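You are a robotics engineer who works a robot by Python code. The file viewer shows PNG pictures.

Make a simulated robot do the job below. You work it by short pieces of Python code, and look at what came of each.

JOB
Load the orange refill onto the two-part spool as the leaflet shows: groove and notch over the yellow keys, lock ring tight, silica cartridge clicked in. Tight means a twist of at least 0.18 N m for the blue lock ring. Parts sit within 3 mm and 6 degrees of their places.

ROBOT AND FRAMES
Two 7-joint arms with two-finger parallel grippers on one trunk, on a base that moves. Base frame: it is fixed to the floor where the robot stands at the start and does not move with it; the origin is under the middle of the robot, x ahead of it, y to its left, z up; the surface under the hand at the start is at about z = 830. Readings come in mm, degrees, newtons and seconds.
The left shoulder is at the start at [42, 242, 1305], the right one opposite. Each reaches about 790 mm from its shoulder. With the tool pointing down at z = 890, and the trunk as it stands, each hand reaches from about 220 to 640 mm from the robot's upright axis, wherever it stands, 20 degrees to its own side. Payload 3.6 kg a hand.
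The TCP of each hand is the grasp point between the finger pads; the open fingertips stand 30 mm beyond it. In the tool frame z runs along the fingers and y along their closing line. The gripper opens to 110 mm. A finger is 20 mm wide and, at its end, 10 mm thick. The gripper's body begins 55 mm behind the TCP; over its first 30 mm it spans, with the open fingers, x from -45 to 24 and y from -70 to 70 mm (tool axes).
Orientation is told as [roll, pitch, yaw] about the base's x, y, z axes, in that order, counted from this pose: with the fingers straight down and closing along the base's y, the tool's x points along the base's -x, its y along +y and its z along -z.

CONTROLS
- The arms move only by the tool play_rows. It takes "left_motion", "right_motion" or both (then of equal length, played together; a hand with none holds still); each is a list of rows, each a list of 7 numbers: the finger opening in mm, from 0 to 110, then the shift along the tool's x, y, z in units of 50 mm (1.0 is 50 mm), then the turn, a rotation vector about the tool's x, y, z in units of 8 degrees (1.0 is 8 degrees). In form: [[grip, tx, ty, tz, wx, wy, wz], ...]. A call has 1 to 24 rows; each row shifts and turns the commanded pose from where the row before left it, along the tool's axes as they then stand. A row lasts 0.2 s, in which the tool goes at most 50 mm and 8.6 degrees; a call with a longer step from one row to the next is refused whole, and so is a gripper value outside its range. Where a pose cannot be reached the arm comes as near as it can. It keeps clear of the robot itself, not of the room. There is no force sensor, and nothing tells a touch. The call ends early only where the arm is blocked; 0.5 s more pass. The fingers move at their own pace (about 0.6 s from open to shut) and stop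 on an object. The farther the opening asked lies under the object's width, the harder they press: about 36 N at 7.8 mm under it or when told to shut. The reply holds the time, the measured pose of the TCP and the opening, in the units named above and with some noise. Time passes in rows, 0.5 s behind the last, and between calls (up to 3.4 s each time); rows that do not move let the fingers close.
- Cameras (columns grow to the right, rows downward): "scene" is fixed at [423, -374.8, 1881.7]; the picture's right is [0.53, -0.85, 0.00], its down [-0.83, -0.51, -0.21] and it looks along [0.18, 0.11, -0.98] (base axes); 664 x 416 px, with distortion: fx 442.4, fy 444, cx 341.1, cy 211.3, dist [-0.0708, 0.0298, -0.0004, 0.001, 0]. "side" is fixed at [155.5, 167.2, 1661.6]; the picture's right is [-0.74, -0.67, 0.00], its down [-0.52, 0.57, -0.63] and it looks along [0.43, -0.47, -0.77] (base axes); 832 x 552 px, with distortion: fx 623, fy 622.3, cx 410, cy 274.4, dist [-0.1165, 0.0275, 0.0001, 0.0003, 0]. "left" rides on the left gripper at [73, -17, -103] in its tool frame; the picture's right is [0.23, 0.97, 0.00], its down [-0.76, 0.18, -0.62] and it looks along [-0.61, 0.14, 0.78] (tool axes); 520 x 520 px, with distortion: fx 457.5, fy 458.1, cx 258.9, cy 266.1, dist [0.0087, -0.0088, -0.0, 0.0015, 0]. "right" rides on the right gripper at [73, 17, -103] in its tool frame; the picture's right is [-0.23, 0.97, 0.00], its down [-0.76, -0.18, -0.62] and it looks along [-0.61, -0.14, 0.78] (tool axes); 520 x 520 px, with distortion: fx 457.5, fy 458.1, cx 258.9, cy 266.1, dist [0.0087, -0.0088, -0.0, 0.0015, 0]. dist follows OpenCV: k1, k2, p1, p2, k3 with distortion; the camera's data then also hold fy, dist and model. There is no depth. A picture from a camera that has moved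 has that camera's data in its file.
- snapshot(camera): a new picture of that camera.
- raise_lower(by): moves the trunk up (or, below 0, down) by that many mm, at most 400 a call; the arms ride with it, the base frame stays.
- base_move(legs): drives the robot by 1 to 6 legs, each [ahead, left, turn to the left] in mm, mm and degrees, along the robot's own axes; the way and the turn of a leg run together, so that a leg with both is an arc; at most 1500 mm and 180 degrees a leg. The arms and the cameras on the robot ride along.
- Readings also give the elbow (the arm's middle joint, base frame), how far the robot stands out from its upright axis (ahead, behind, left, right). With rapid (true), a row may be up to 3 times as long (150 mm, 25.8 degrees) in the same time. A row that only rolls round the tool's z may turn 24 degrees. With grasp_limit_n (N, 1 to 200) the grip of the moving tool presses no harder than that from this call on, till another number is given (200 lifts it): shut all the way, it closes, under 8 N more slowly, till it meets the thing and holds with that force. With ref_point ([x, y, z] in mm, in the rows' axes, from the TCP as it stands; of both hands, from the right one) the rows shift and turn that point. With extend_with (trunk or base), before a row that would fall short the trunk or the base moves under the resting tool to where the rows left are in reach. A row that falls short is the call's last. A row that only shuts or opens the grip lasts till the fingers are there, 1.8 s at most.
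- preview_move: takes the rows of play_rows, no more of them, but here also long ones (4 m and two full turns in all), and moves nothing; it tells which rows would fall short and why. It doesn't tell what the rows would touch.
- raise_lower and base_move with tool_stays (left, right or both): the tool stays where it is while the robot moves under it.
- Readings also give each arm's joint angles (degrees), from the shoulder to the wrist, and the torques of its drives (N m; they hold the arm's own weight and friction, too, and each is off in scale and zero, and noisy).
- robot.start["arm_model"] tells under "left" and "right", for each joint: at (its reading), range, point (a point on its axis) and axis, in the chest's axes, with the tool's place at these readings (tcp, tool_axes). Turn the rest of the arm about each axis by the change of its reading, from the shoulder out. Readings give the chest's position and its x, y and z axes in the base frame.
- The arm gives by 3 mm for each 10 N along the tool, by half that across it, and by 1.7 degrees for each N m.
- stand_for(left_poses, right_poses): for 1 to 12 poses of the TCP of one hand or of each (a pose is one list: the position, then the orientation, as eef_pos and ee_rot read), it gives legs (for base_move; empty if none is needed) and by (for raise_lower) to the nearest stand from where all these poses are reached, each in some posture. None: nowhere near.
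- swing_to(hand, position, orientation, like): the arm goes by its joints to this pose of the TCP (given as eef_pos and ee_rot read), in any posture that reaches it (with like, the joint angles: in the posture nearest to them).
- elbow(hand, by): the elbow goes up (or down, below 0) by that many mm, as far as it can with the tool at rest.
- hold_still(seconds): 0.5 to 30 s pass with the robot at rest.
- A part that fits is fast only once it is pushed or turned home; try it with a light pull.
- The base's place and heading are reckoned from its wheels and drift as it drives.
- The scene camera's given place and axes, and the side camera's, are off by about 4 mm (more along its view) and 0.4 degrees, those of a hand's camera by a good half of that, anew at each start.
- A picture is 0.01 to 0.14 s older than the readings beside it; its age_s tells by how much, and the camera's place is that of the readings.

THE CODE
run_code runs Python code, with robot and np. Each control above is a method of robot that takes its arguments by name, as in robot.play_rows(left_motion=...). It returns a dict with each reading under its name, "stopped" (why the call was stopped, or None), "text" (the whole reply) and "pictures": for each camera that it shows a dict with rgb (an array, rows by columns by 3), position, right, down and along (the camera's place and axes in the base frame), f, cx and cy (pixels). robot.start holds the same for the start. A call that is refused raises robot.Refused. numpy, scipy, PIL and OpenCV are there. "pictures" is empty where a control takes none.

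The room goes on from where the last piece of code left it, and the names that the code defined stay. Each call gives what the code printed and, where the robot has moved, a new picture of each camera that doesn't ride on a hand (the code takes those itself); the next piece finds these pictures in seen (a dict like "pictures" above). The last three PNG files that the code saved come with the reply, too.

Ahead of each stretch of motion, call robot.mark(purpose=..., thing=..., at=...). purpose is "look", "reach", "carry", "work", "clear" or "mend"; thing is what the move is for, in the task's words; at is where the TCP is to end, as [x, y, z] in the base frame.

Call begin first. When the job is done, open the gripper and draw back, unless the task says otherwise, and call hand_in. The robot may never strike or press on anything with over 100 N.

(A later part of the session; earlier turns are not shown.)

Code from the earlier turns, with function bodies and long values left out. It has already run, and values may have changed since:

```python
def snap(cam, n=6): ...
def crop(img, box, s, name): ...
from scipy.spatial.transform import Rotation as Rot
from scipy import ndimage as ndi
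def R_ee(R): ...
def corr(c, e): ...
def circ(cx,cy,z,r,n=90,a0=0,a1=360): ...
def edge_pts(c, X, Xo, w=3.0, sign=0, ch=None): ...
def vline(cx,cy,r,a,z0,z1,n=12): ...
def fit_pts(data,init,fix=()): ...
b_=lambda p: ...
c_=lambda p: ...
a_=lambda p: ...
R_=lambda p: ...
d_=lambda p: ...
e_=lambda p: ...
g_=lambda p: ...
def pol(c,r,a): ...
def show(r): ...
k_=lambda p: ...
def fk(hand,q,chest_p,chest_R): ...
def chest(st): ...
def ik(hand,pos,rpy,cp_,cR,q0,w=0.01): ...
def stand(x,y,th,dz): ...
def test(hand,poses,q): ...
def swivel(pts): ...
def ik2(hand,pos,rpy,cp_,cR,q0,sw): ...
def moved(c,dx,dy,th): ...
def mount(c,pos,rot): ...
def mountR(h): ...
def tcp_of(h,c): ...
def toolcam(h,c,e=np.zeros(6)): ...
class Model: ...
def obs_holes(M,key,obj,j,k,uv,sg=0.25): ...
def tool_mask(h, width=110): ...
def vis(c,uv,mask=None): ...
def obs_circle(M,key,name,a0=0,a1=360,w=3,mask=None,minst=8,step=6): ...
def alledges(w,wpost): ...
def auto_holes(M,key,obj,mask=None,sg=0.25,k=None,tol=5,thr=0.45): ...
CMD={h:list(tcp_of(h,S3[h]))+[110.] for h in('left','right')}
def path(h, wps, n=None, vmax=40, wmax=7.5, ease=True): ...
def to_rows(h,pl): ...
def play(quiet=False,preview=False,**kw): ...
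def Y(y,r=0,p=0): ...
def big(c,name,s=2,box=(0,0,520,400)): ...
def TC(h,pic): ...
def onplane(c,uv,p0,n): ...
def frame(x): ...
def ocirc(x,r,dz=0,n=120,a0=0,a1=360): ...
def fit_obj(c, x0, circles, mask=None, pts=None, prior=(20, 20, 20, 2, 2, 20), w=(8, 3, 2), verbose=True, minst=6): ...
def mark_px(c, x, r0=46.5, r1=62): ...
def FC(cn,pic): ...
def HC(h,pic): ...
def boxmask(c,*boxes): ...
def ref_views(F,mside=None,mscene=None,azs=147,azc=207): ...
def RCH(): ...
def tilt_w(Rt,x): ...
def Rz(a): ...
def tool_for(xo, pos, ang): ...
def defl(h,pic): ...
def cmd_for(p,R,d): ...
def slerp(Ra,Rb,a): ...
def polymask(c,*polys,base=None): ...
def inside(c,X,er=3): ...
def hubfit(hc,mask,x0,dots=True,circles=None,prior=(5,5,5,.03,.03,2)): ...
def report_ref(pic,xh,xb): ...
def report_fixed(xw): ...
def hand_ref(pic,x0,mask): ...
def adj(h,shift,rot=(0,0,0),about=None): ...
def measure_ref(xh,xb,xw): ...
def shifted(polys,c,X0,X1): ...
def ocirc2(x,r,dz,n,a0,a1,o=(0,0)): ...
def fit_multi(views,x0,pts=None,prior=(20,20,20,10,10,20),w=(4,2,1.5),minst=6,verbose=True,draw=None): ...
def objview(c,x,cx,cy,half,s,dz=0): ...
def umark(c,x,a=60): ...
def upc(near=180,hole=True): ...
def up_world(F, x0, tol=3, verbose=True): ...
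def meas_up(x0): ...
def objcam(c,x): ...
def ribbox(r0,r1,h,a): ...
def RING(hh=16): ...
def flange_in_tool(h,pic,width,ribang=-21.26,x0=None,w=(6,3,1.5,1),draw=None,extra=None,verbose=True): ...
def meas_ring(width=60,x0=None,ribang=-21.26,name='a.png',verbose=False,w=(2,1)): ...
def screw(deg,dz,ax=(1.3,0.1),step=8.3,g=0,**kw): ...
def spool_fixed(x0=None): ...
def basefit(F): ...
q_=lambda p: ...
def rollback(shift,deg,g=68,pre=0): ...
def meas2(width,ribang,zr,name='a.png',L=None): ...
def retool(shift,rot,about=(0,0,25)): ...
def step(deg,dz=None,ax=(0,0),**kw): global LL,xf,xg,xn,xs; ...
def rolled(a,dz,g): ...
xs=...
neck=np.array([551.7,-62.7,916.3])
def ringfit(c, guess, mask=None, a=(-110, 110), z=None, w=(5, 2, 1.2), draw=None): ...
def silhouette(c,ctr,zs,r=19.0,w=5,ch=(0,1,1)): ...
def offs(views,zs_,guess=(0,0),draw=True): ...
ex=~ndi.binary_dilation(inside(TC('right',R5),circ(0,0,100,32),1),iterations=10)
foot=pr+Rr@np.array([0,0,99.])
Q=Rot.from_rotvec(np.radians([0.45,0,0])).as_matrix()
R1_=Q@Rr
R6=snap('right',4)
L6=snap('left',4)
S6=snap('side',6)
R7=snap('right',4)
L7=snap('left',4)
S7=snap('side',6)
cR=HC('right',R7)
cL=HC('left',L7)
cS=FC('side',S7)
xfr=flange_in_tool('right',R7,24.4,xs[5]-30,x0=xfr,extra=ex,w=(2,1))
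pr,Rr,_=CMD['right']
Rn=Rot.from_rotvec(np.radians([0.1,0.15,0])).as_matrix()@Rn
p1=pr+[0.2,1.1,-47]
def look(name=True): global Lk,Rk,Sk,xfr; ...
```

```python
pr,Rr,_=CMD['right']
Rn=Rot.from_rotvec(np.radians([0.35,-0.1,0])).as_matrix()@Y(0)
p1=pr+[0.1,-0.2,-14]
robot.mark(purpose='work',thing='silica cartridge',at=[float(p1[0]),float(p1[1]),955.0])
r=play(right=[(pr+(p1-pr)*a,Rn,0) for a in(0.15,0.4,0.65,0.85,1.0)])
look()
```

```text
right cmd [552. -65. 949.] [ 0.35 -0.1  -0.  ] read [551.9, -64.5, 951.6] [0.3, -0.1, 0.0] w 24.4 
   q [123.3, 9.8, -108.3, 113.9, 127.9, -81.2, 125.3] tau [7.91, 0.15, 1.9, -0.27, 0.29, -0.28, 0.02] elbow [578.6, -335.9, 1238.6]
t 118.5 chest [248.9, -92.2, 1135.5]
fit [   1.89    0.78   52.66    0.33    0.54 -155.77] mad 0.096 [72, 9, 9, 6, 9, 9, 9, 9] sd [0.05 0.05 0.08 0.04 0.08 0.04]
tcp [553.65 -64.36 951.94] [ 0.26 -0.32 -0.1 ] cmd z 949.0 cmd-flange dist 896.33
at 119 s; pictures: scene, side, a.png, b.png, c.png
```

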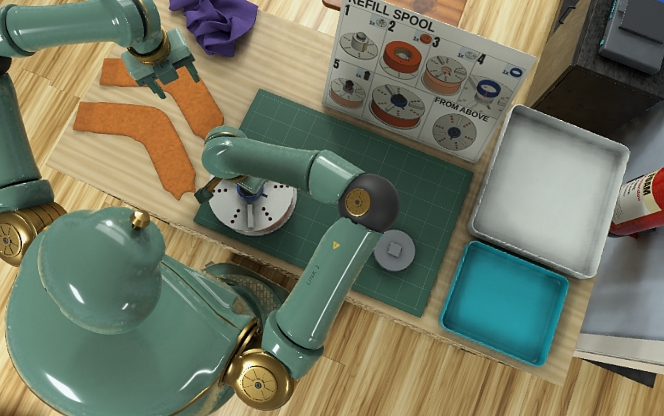

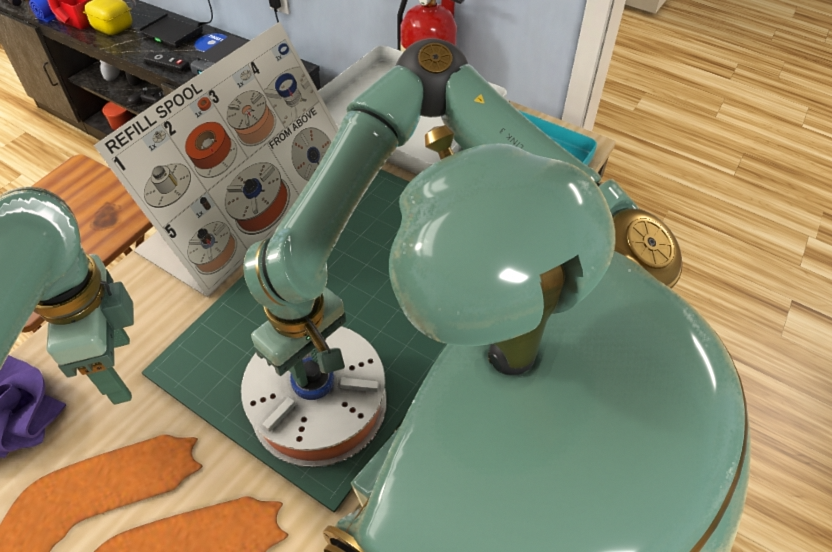

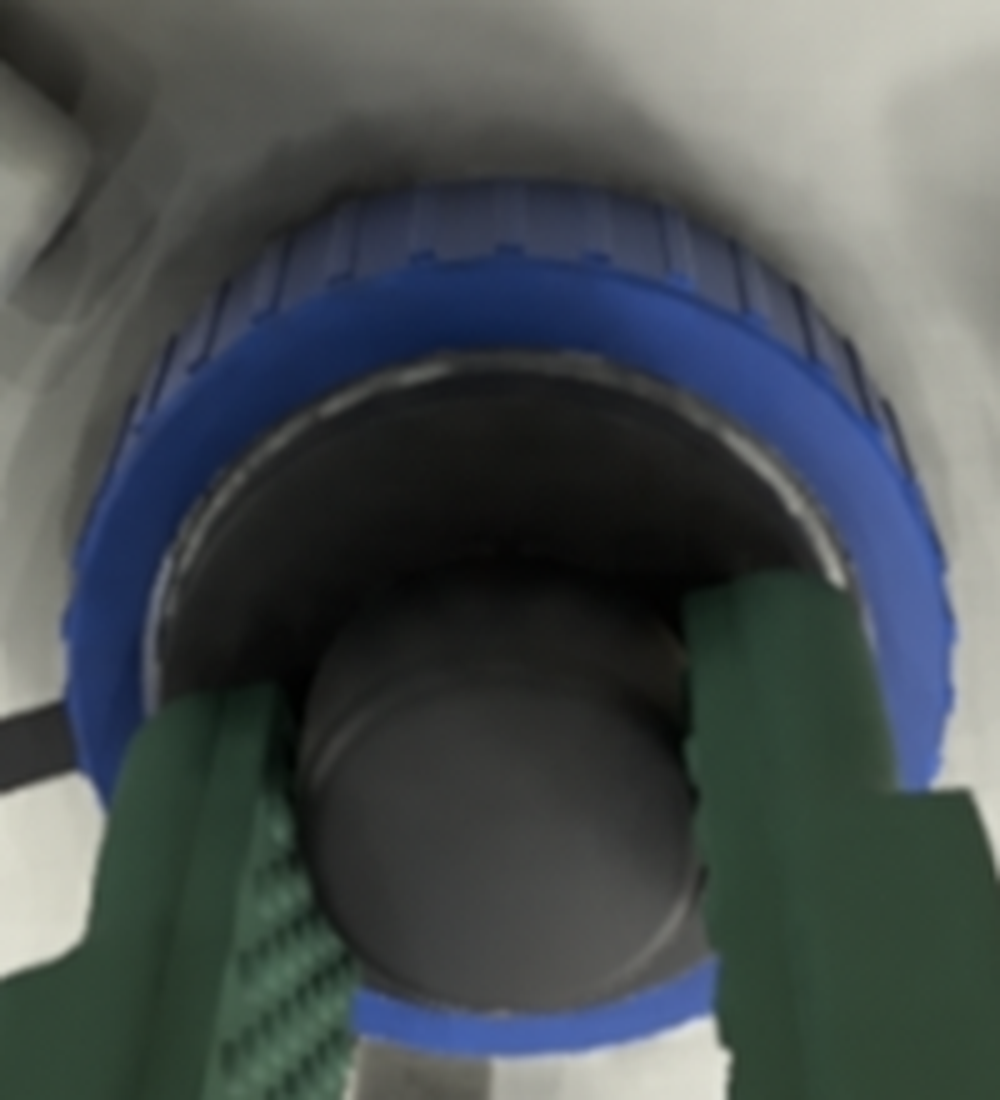

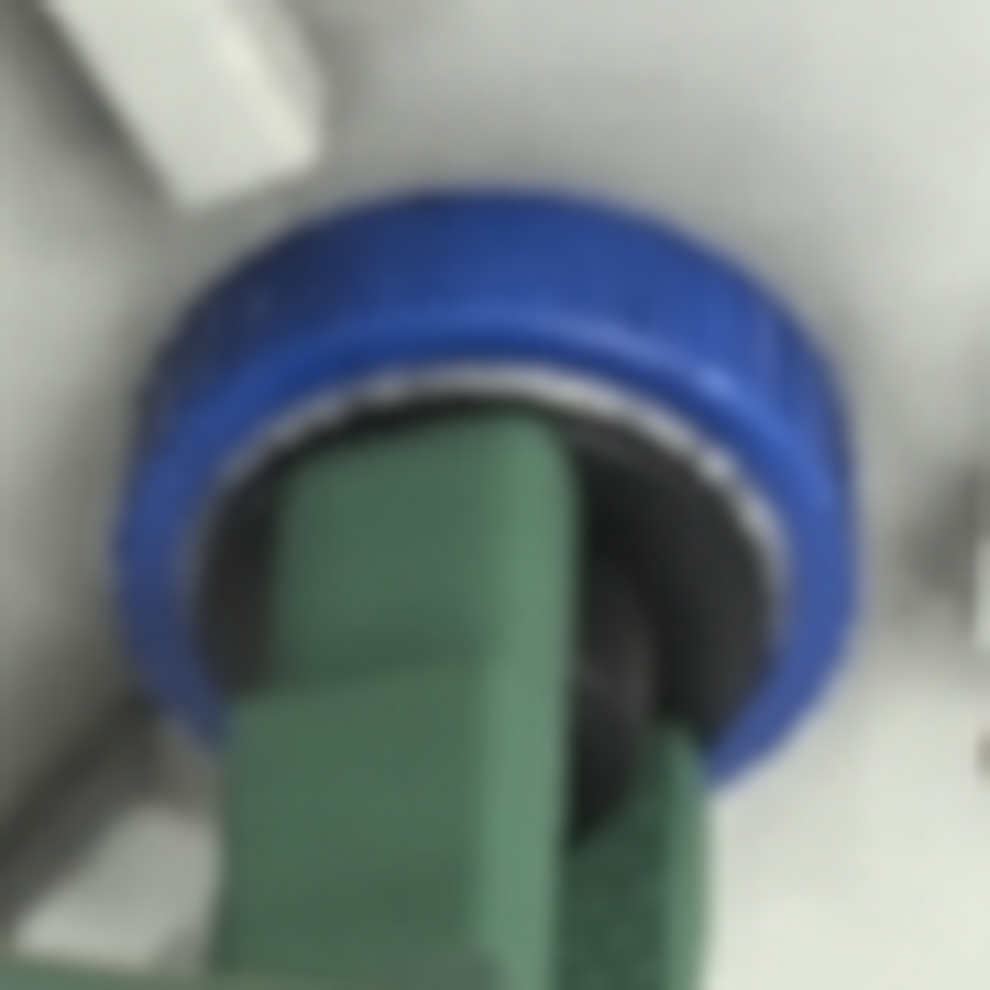

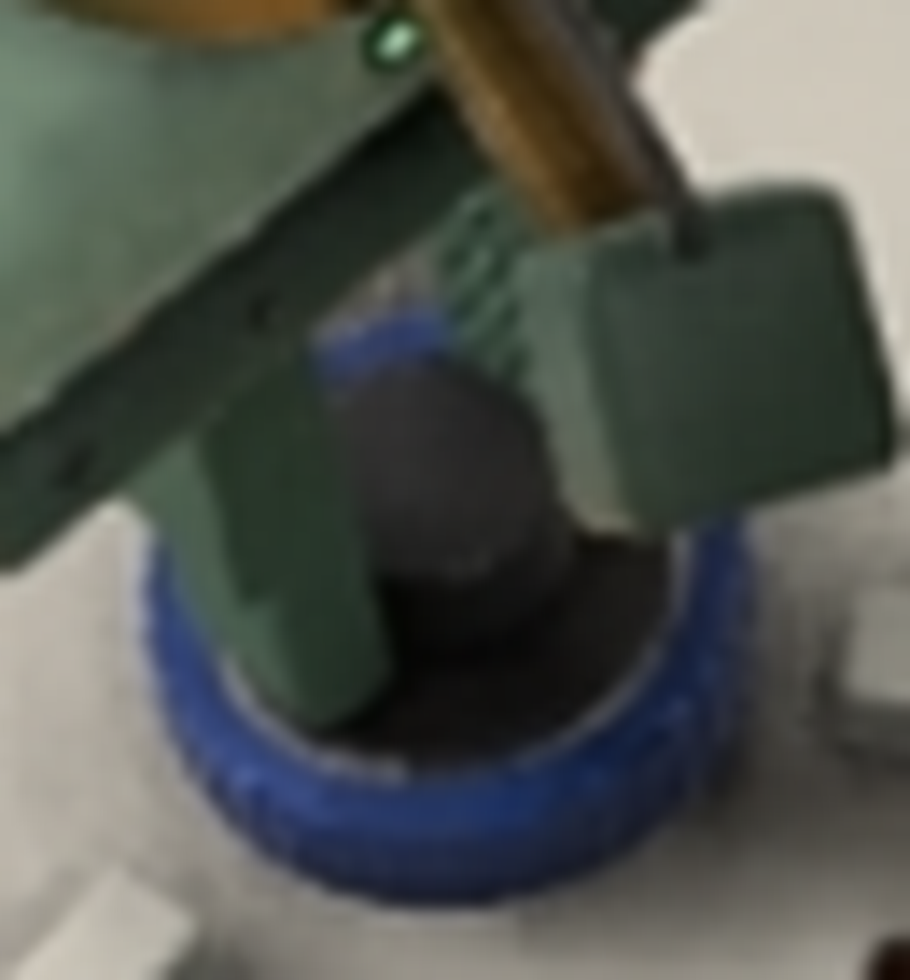

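```python
pr,Rr,_=CMD['right']; Rprev=Rk
r=play(right=[(pr+[0,0,-2.5],Rr,0),(pr+[0,0,-5],Rr,0)])
look()
```

```text
right cmd [552. -65. 944.] [ 0.35 -0.1  -0.  ] read [551.9, -64.3, 951.5] [0.2, -0.1, 0.0] w 24.4 
   q [123.3, 9.6, -108.4, 113.7, 128.1, -81.3, 125.2] tau [4.72, -0.54, -0.41, 2.25, 0.48, 0.15, 0.09] elbow [578.6, -335.9, 1238.6]
t 119.1 chest [248.5, -92.3, 1135.6]
fit [   1.92    0.72   52.57    0.19    0.52 -155.76] mad 0.113 [71, 9, 9, 6, 9, 9, 9, 9] sd [0.05 0.05 0.08 0.04 0.08 0.04]
tcp [553.72 -64.17 951.85] [ 0.14 -0.3  -0.1 ] cmd z 944.0 cmd-flange dist 891.43
at 119 s; pictures: scene, side, a.png, b.png, c.png
```

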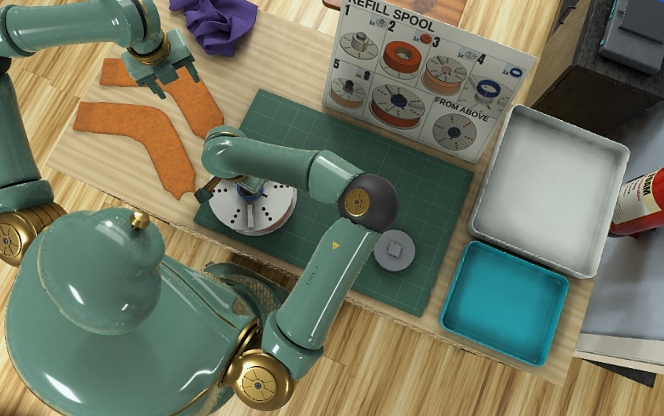

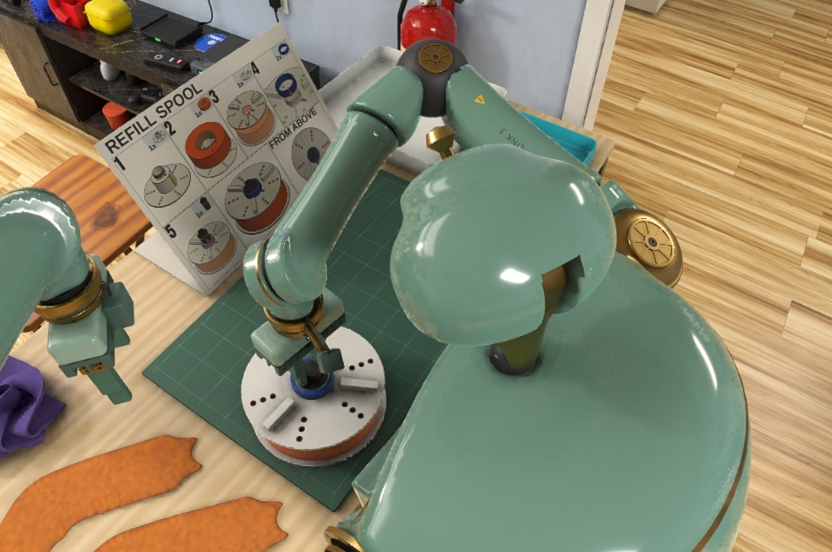

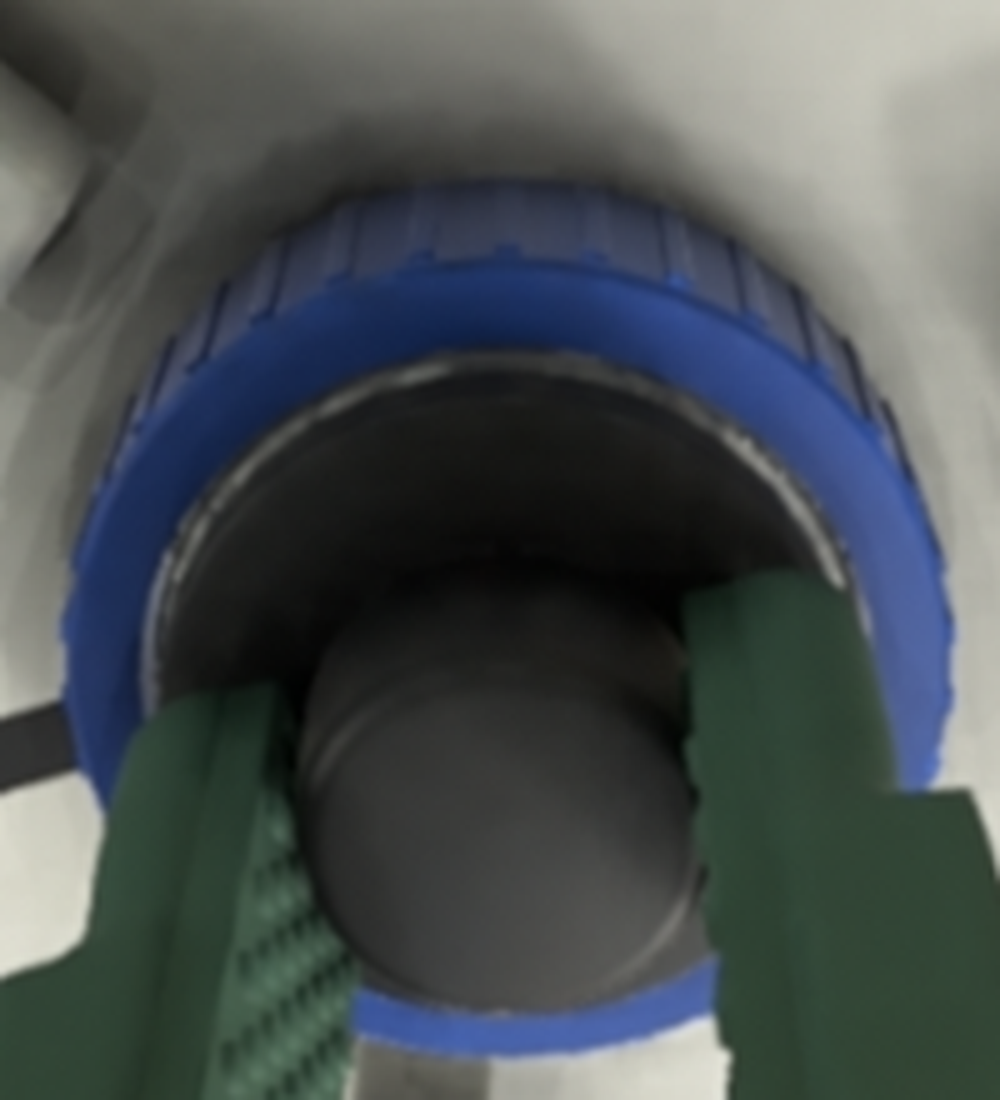

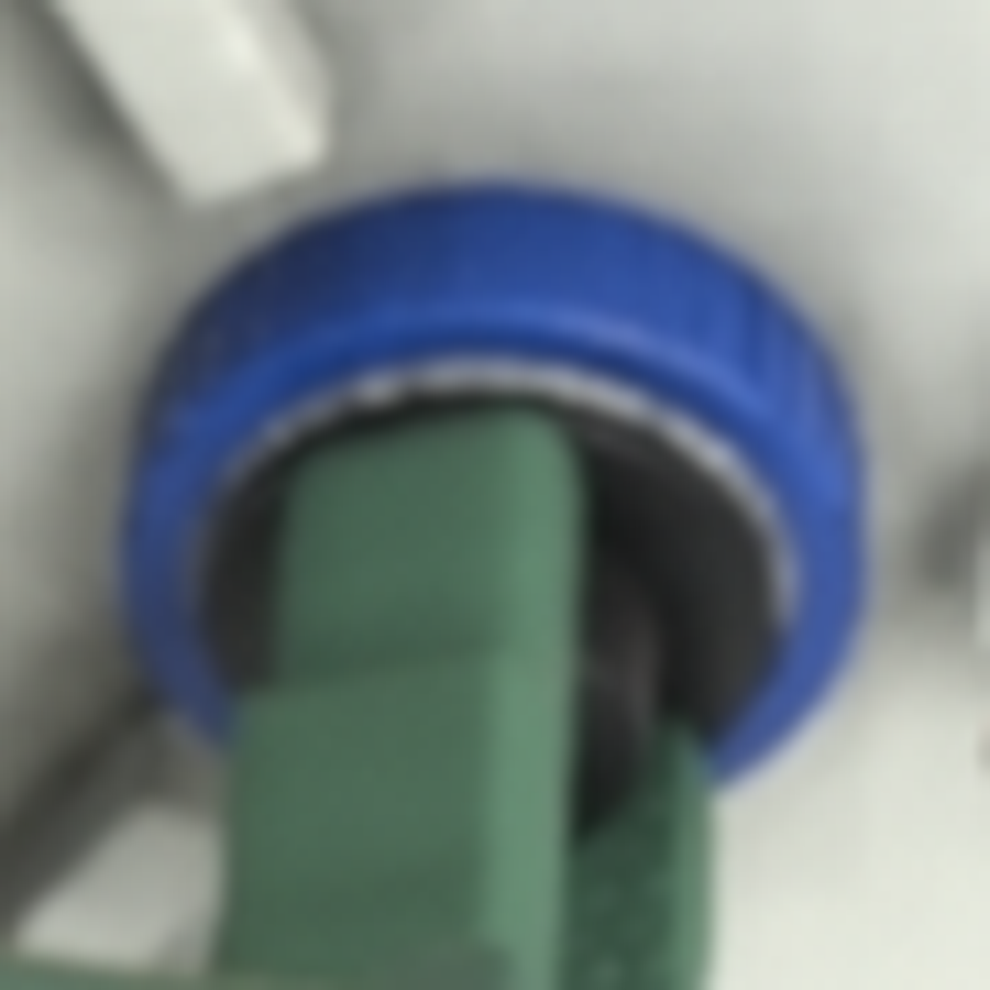

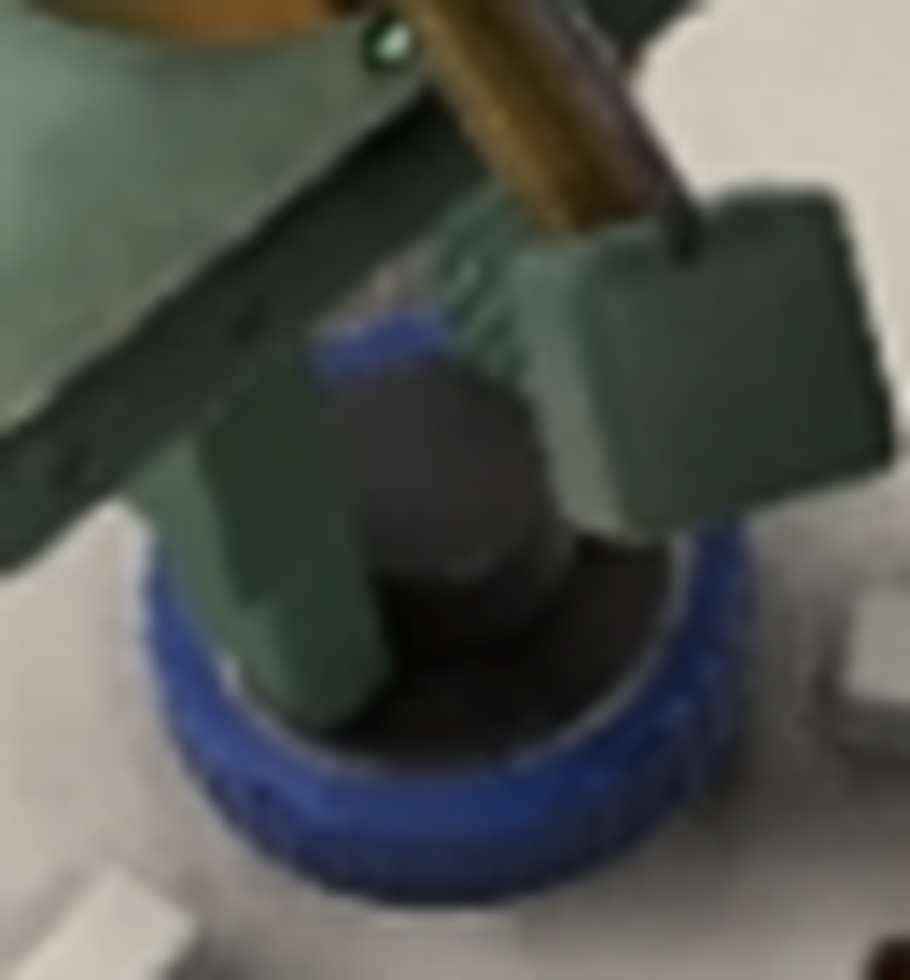

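```python
pr,Rr,_=CMD['right']
r=play(right=[(np.r_[pr[:2],z],Rr,0) for z in (949,953,955,956.0)])
look(); xs2=spool_fixed(xs)
```

```text
right cmd [552. -65. 956.] [ 0.35 -0.1  -0.  ] read [551.8, -64.7, 951.7] [0.5, -0.3, -0.1] w 24.4 
   q [123.5, 9.9, -108.3, 114.3, 127.8, -80.9, 125.4] tau [13.49, 3.12, 7.08, -2.12, 0.29, -0.61, -0.01] elbow [580.9, -337.5, 1238.7]
t 120.1 chest [251.0, -93.5, 1133.9]
fit [   1.86    0.85   52.72    0.46    0.6  -155.73] mad 0.124 [71, 9, 9, 6, 9, 9, 9, 9] sd [0.05 0.05 0.08 0.04 0.08 0.04]
tcp [552.26 -64.19 952.78] [ 0.43 -0.32 -0.05] cmd z 956.0 cmd-flange dist 903.28
upper flange [550.81 -61.54 900.02   0.03  -0.     5.77] 23 mad 0.044 notch -84.23
at 120 s; pictures: scene, side, a.png, b.png, c.png
```

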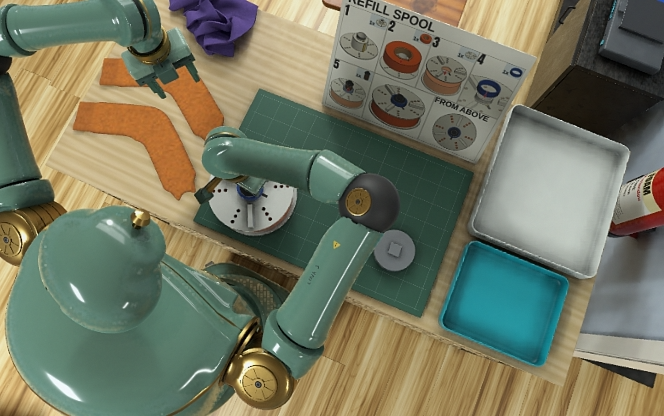

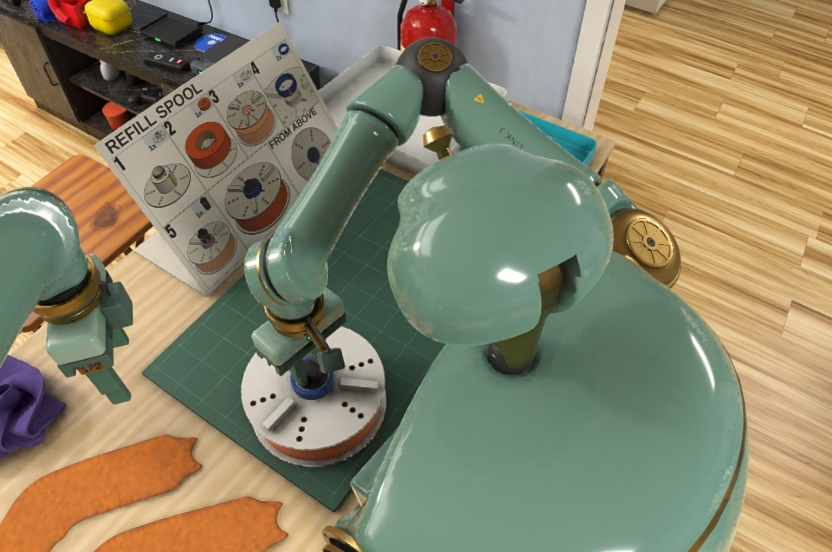

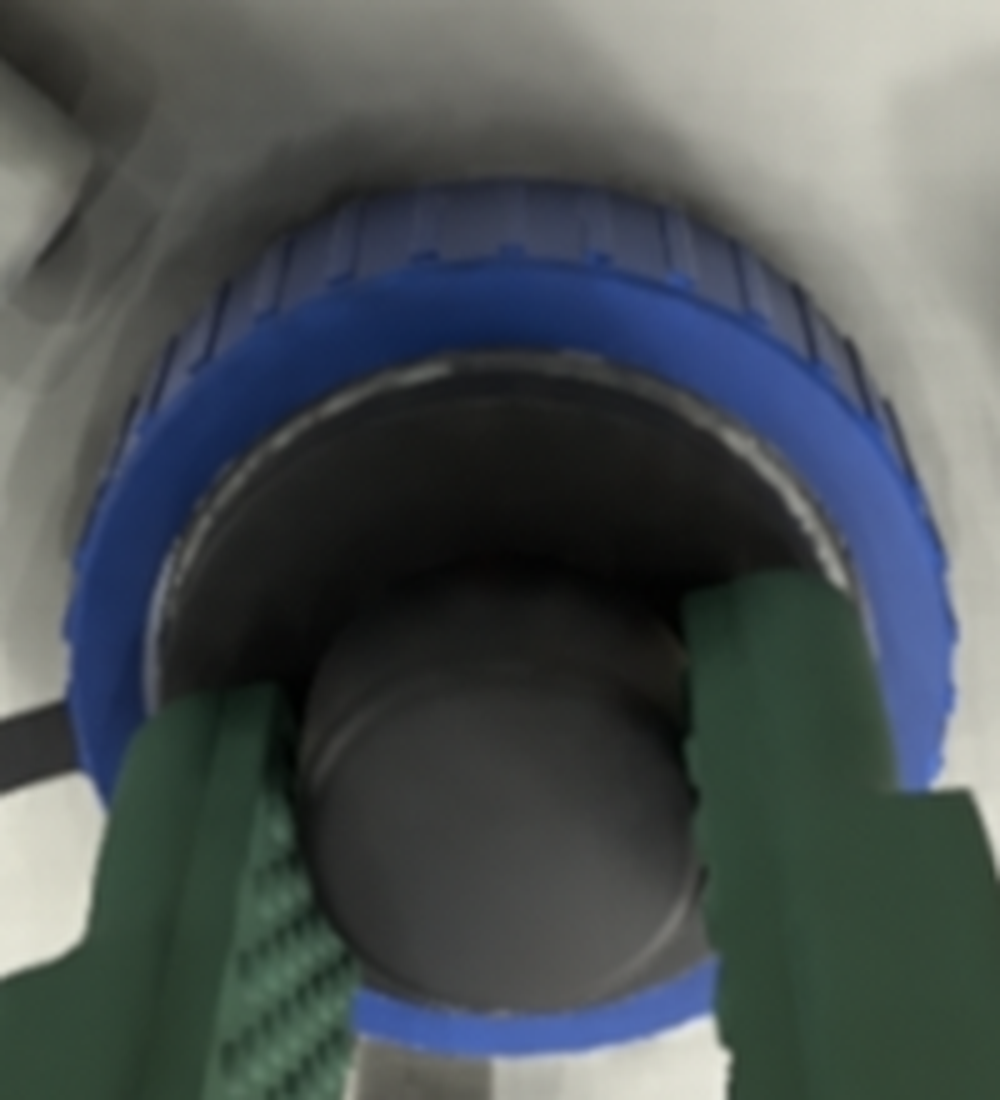

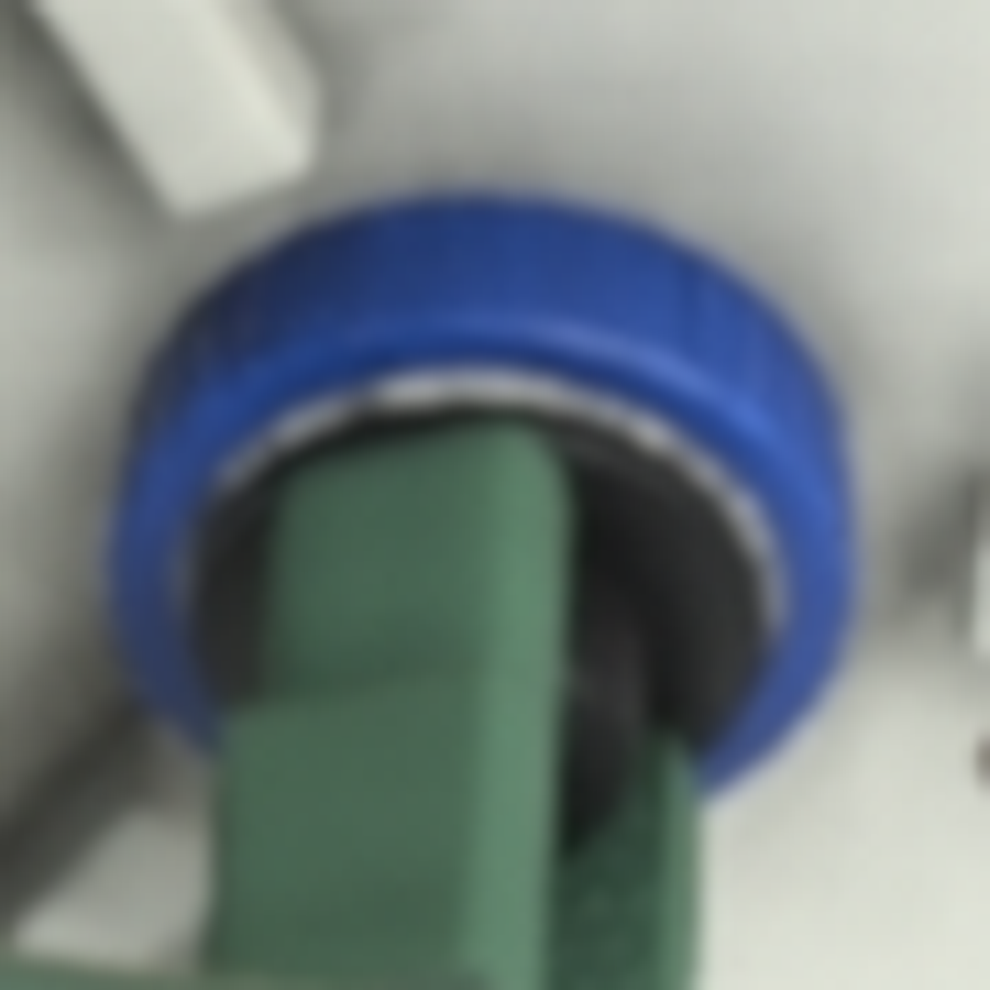

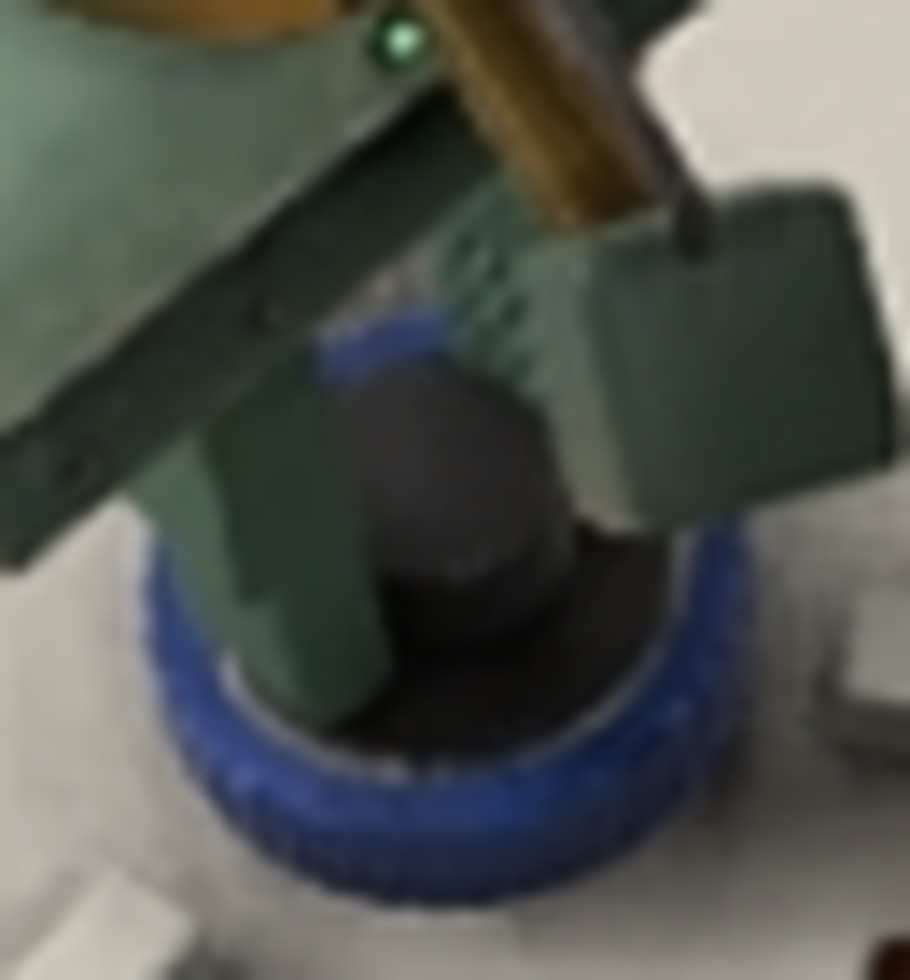

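```python
pr,Rr,_=CMD['right']
r=play(right=[(np.r_[pr[:2],z],Rr,0) for z in (956,956,956.5,958,959.5,960.5)],grasp_limit_n=4)
look(); xs2=spool_fixed(xs)
```

```text
right cmd [552.  -65.  960.5] [ 0.35 -0.1  -0.  ] read [552.0, -64.1, 957.3] [0.2, -0.3, 0.2] w 25.9 
   q [124.3, 9.8, -108.0, 114.3, 128.8, -81.4, 125.4] tau [14.03, 1.96, 6.58, -1.77, 0.37, -0.24, 0.01] elbow [580.2, -339.6, 1243.8]
t 121.8 chest [251.0, -93.7, 1134.1]
fit [   1.27    1.53   57.87    0.17    0.72 -155.65] mad 0.103 [78, 9, 9, 8, 9, 9, 9, 9] sd [0.05 0.05 0.07 0.04 0.07 0.04]
tcp [552.41 -65.45 957.49] [ 0.12 -0.49  0.11] cmd z 960.5 cmd-flange dist 902.63
upper flange [550.76 -61.67 900.04   0.03   0.02   5.73] 23 mad 0.048 notch -84.27
at 122 s; pictures: scene, side, a.png, b.png, c.png
```

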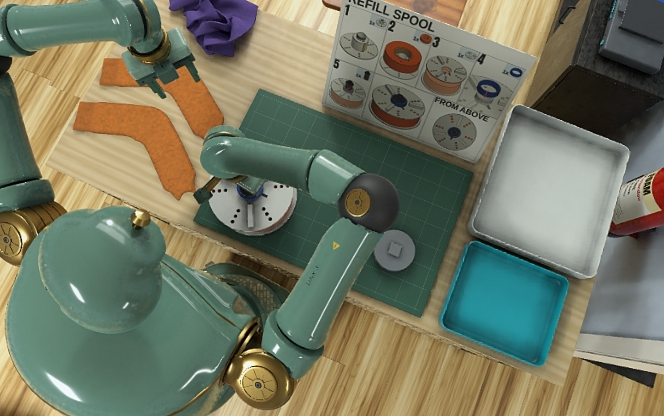

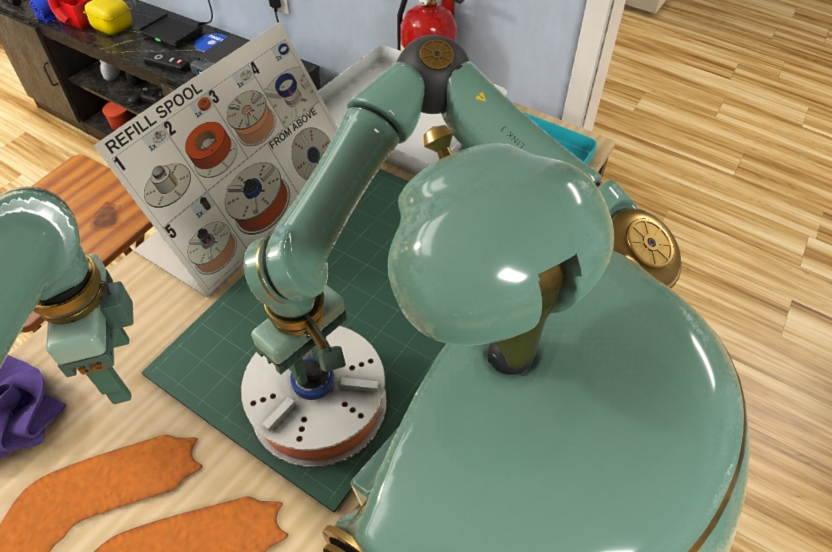

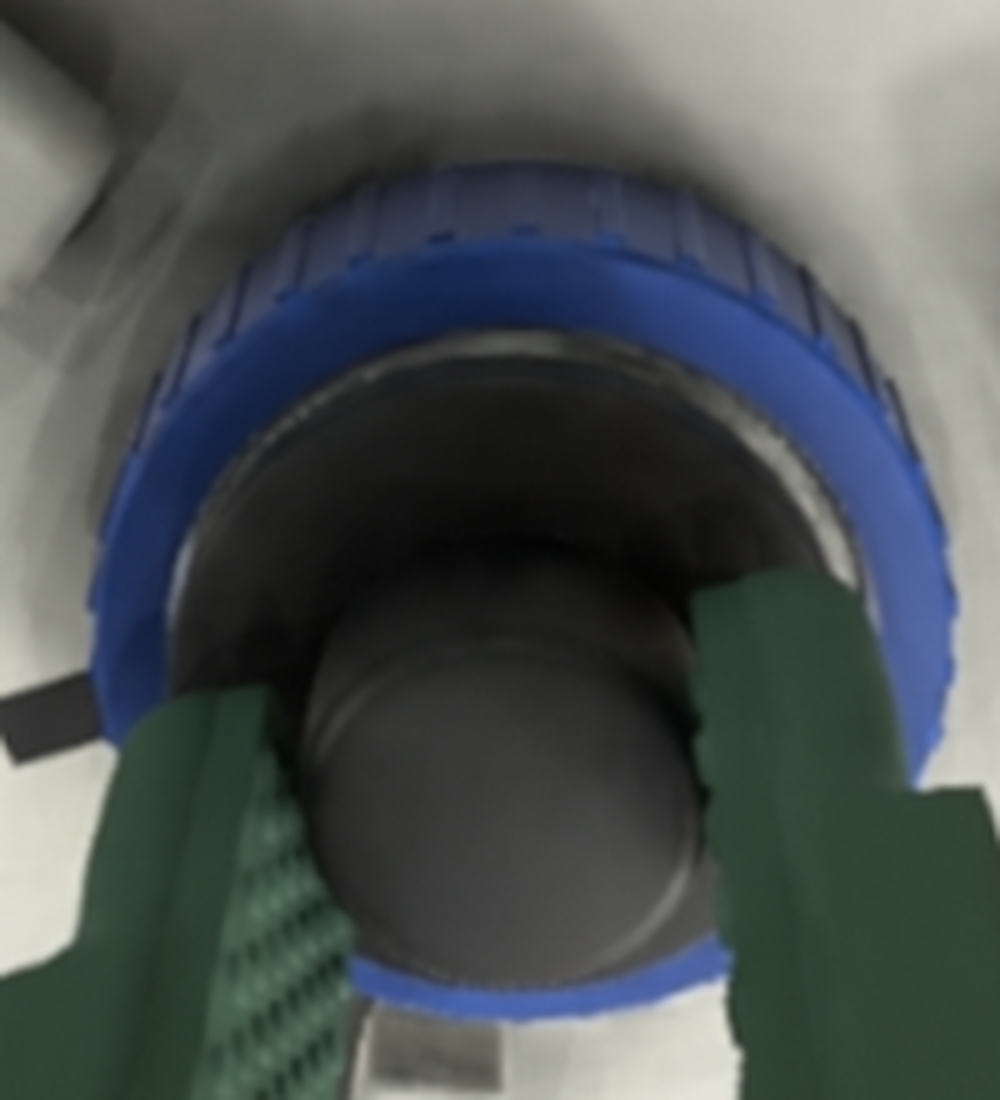

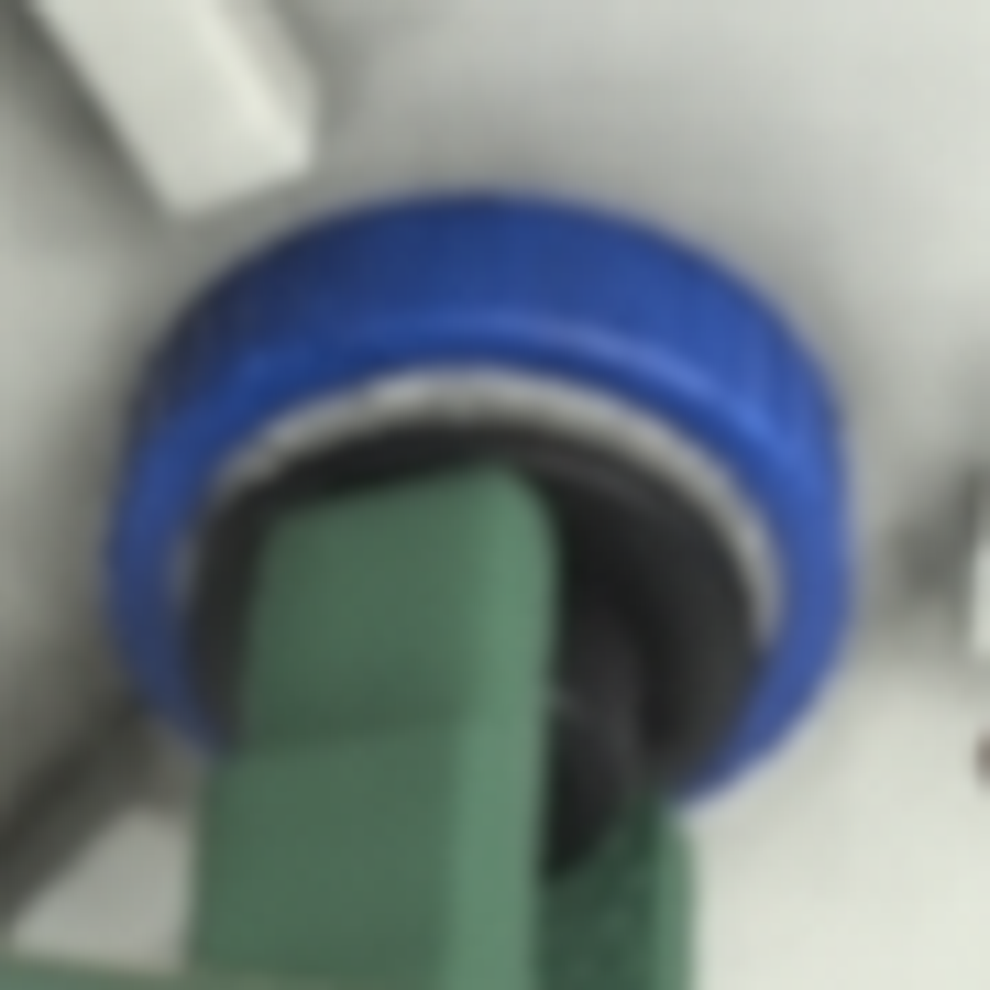

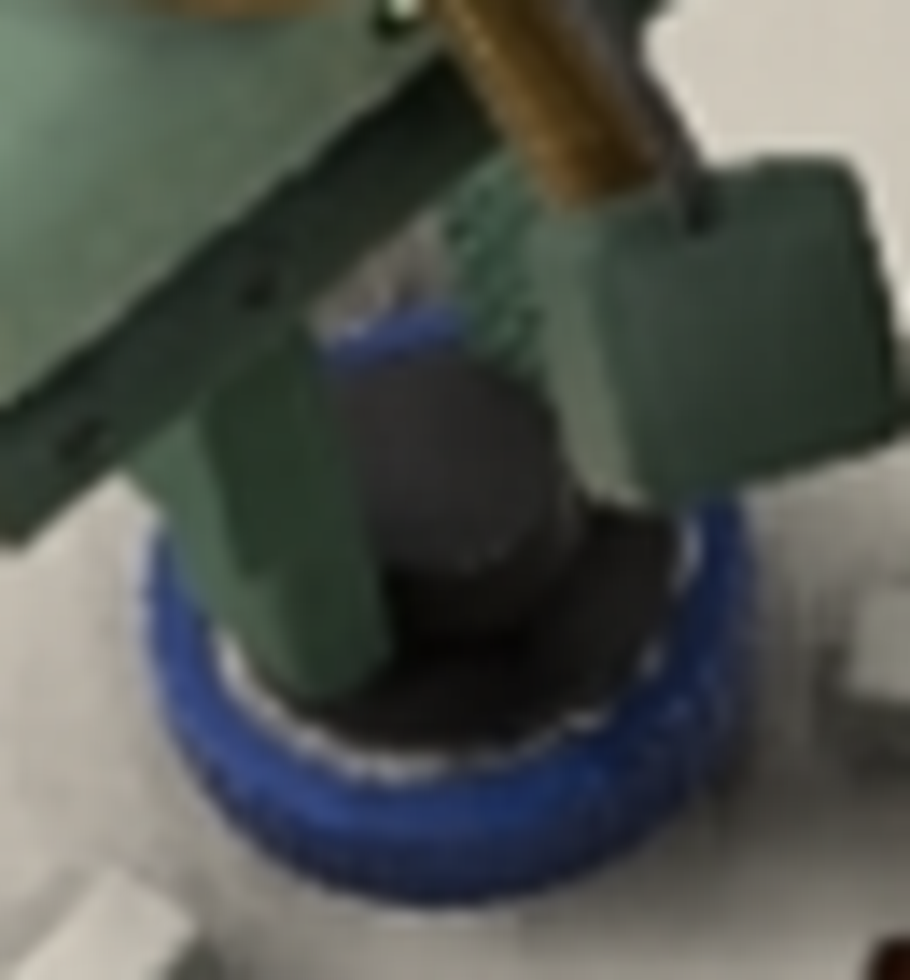

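```python
pr,Rr,_=CMD['right']
robot.mark(purpose='mend',thing='silica cartridge',at=[float(pr[0]),float(pr[1]),1024.0])
r=play(right=[(np.r_[pr[:2],z],Rr,0) for z in (960.5,960.5,962,965,969,972)],grasp_limit_n=200)
look()
```

```text
right cmd [552. -65. 972.] [ 0.35 -0.1  -0.  ] read [552.2, -65.9, 968.7] [0.1, 0.0, 0.0] w 24.5 
   q [125.4, 10.1, -107.3, 113.7, 131.2, -82.4, 124.6] tau [15.74, 3.39, 8.55, -3.2, -0.19, -0.24, 0.07] elbow [575.9, -340.0, 1249.7]
t 123.3 chest [250.7, -93.9, 1134.1]
fit [   1.9     1.59   68.36    0.1     0.3  -155.65] mad 0.112 [105, 8, 8, 8, 4, 8, 8, 8] sd [0.06 0.06 0.06 0.05 0.05 0.04]
tcp [554.18 -64.27 968.74] [ 0.13 -0.14  0.08] cmd z 972.0 cmd-flange dist 903.64
at 123 s; pictures: scene, side, a.png, b.png, c.png
```

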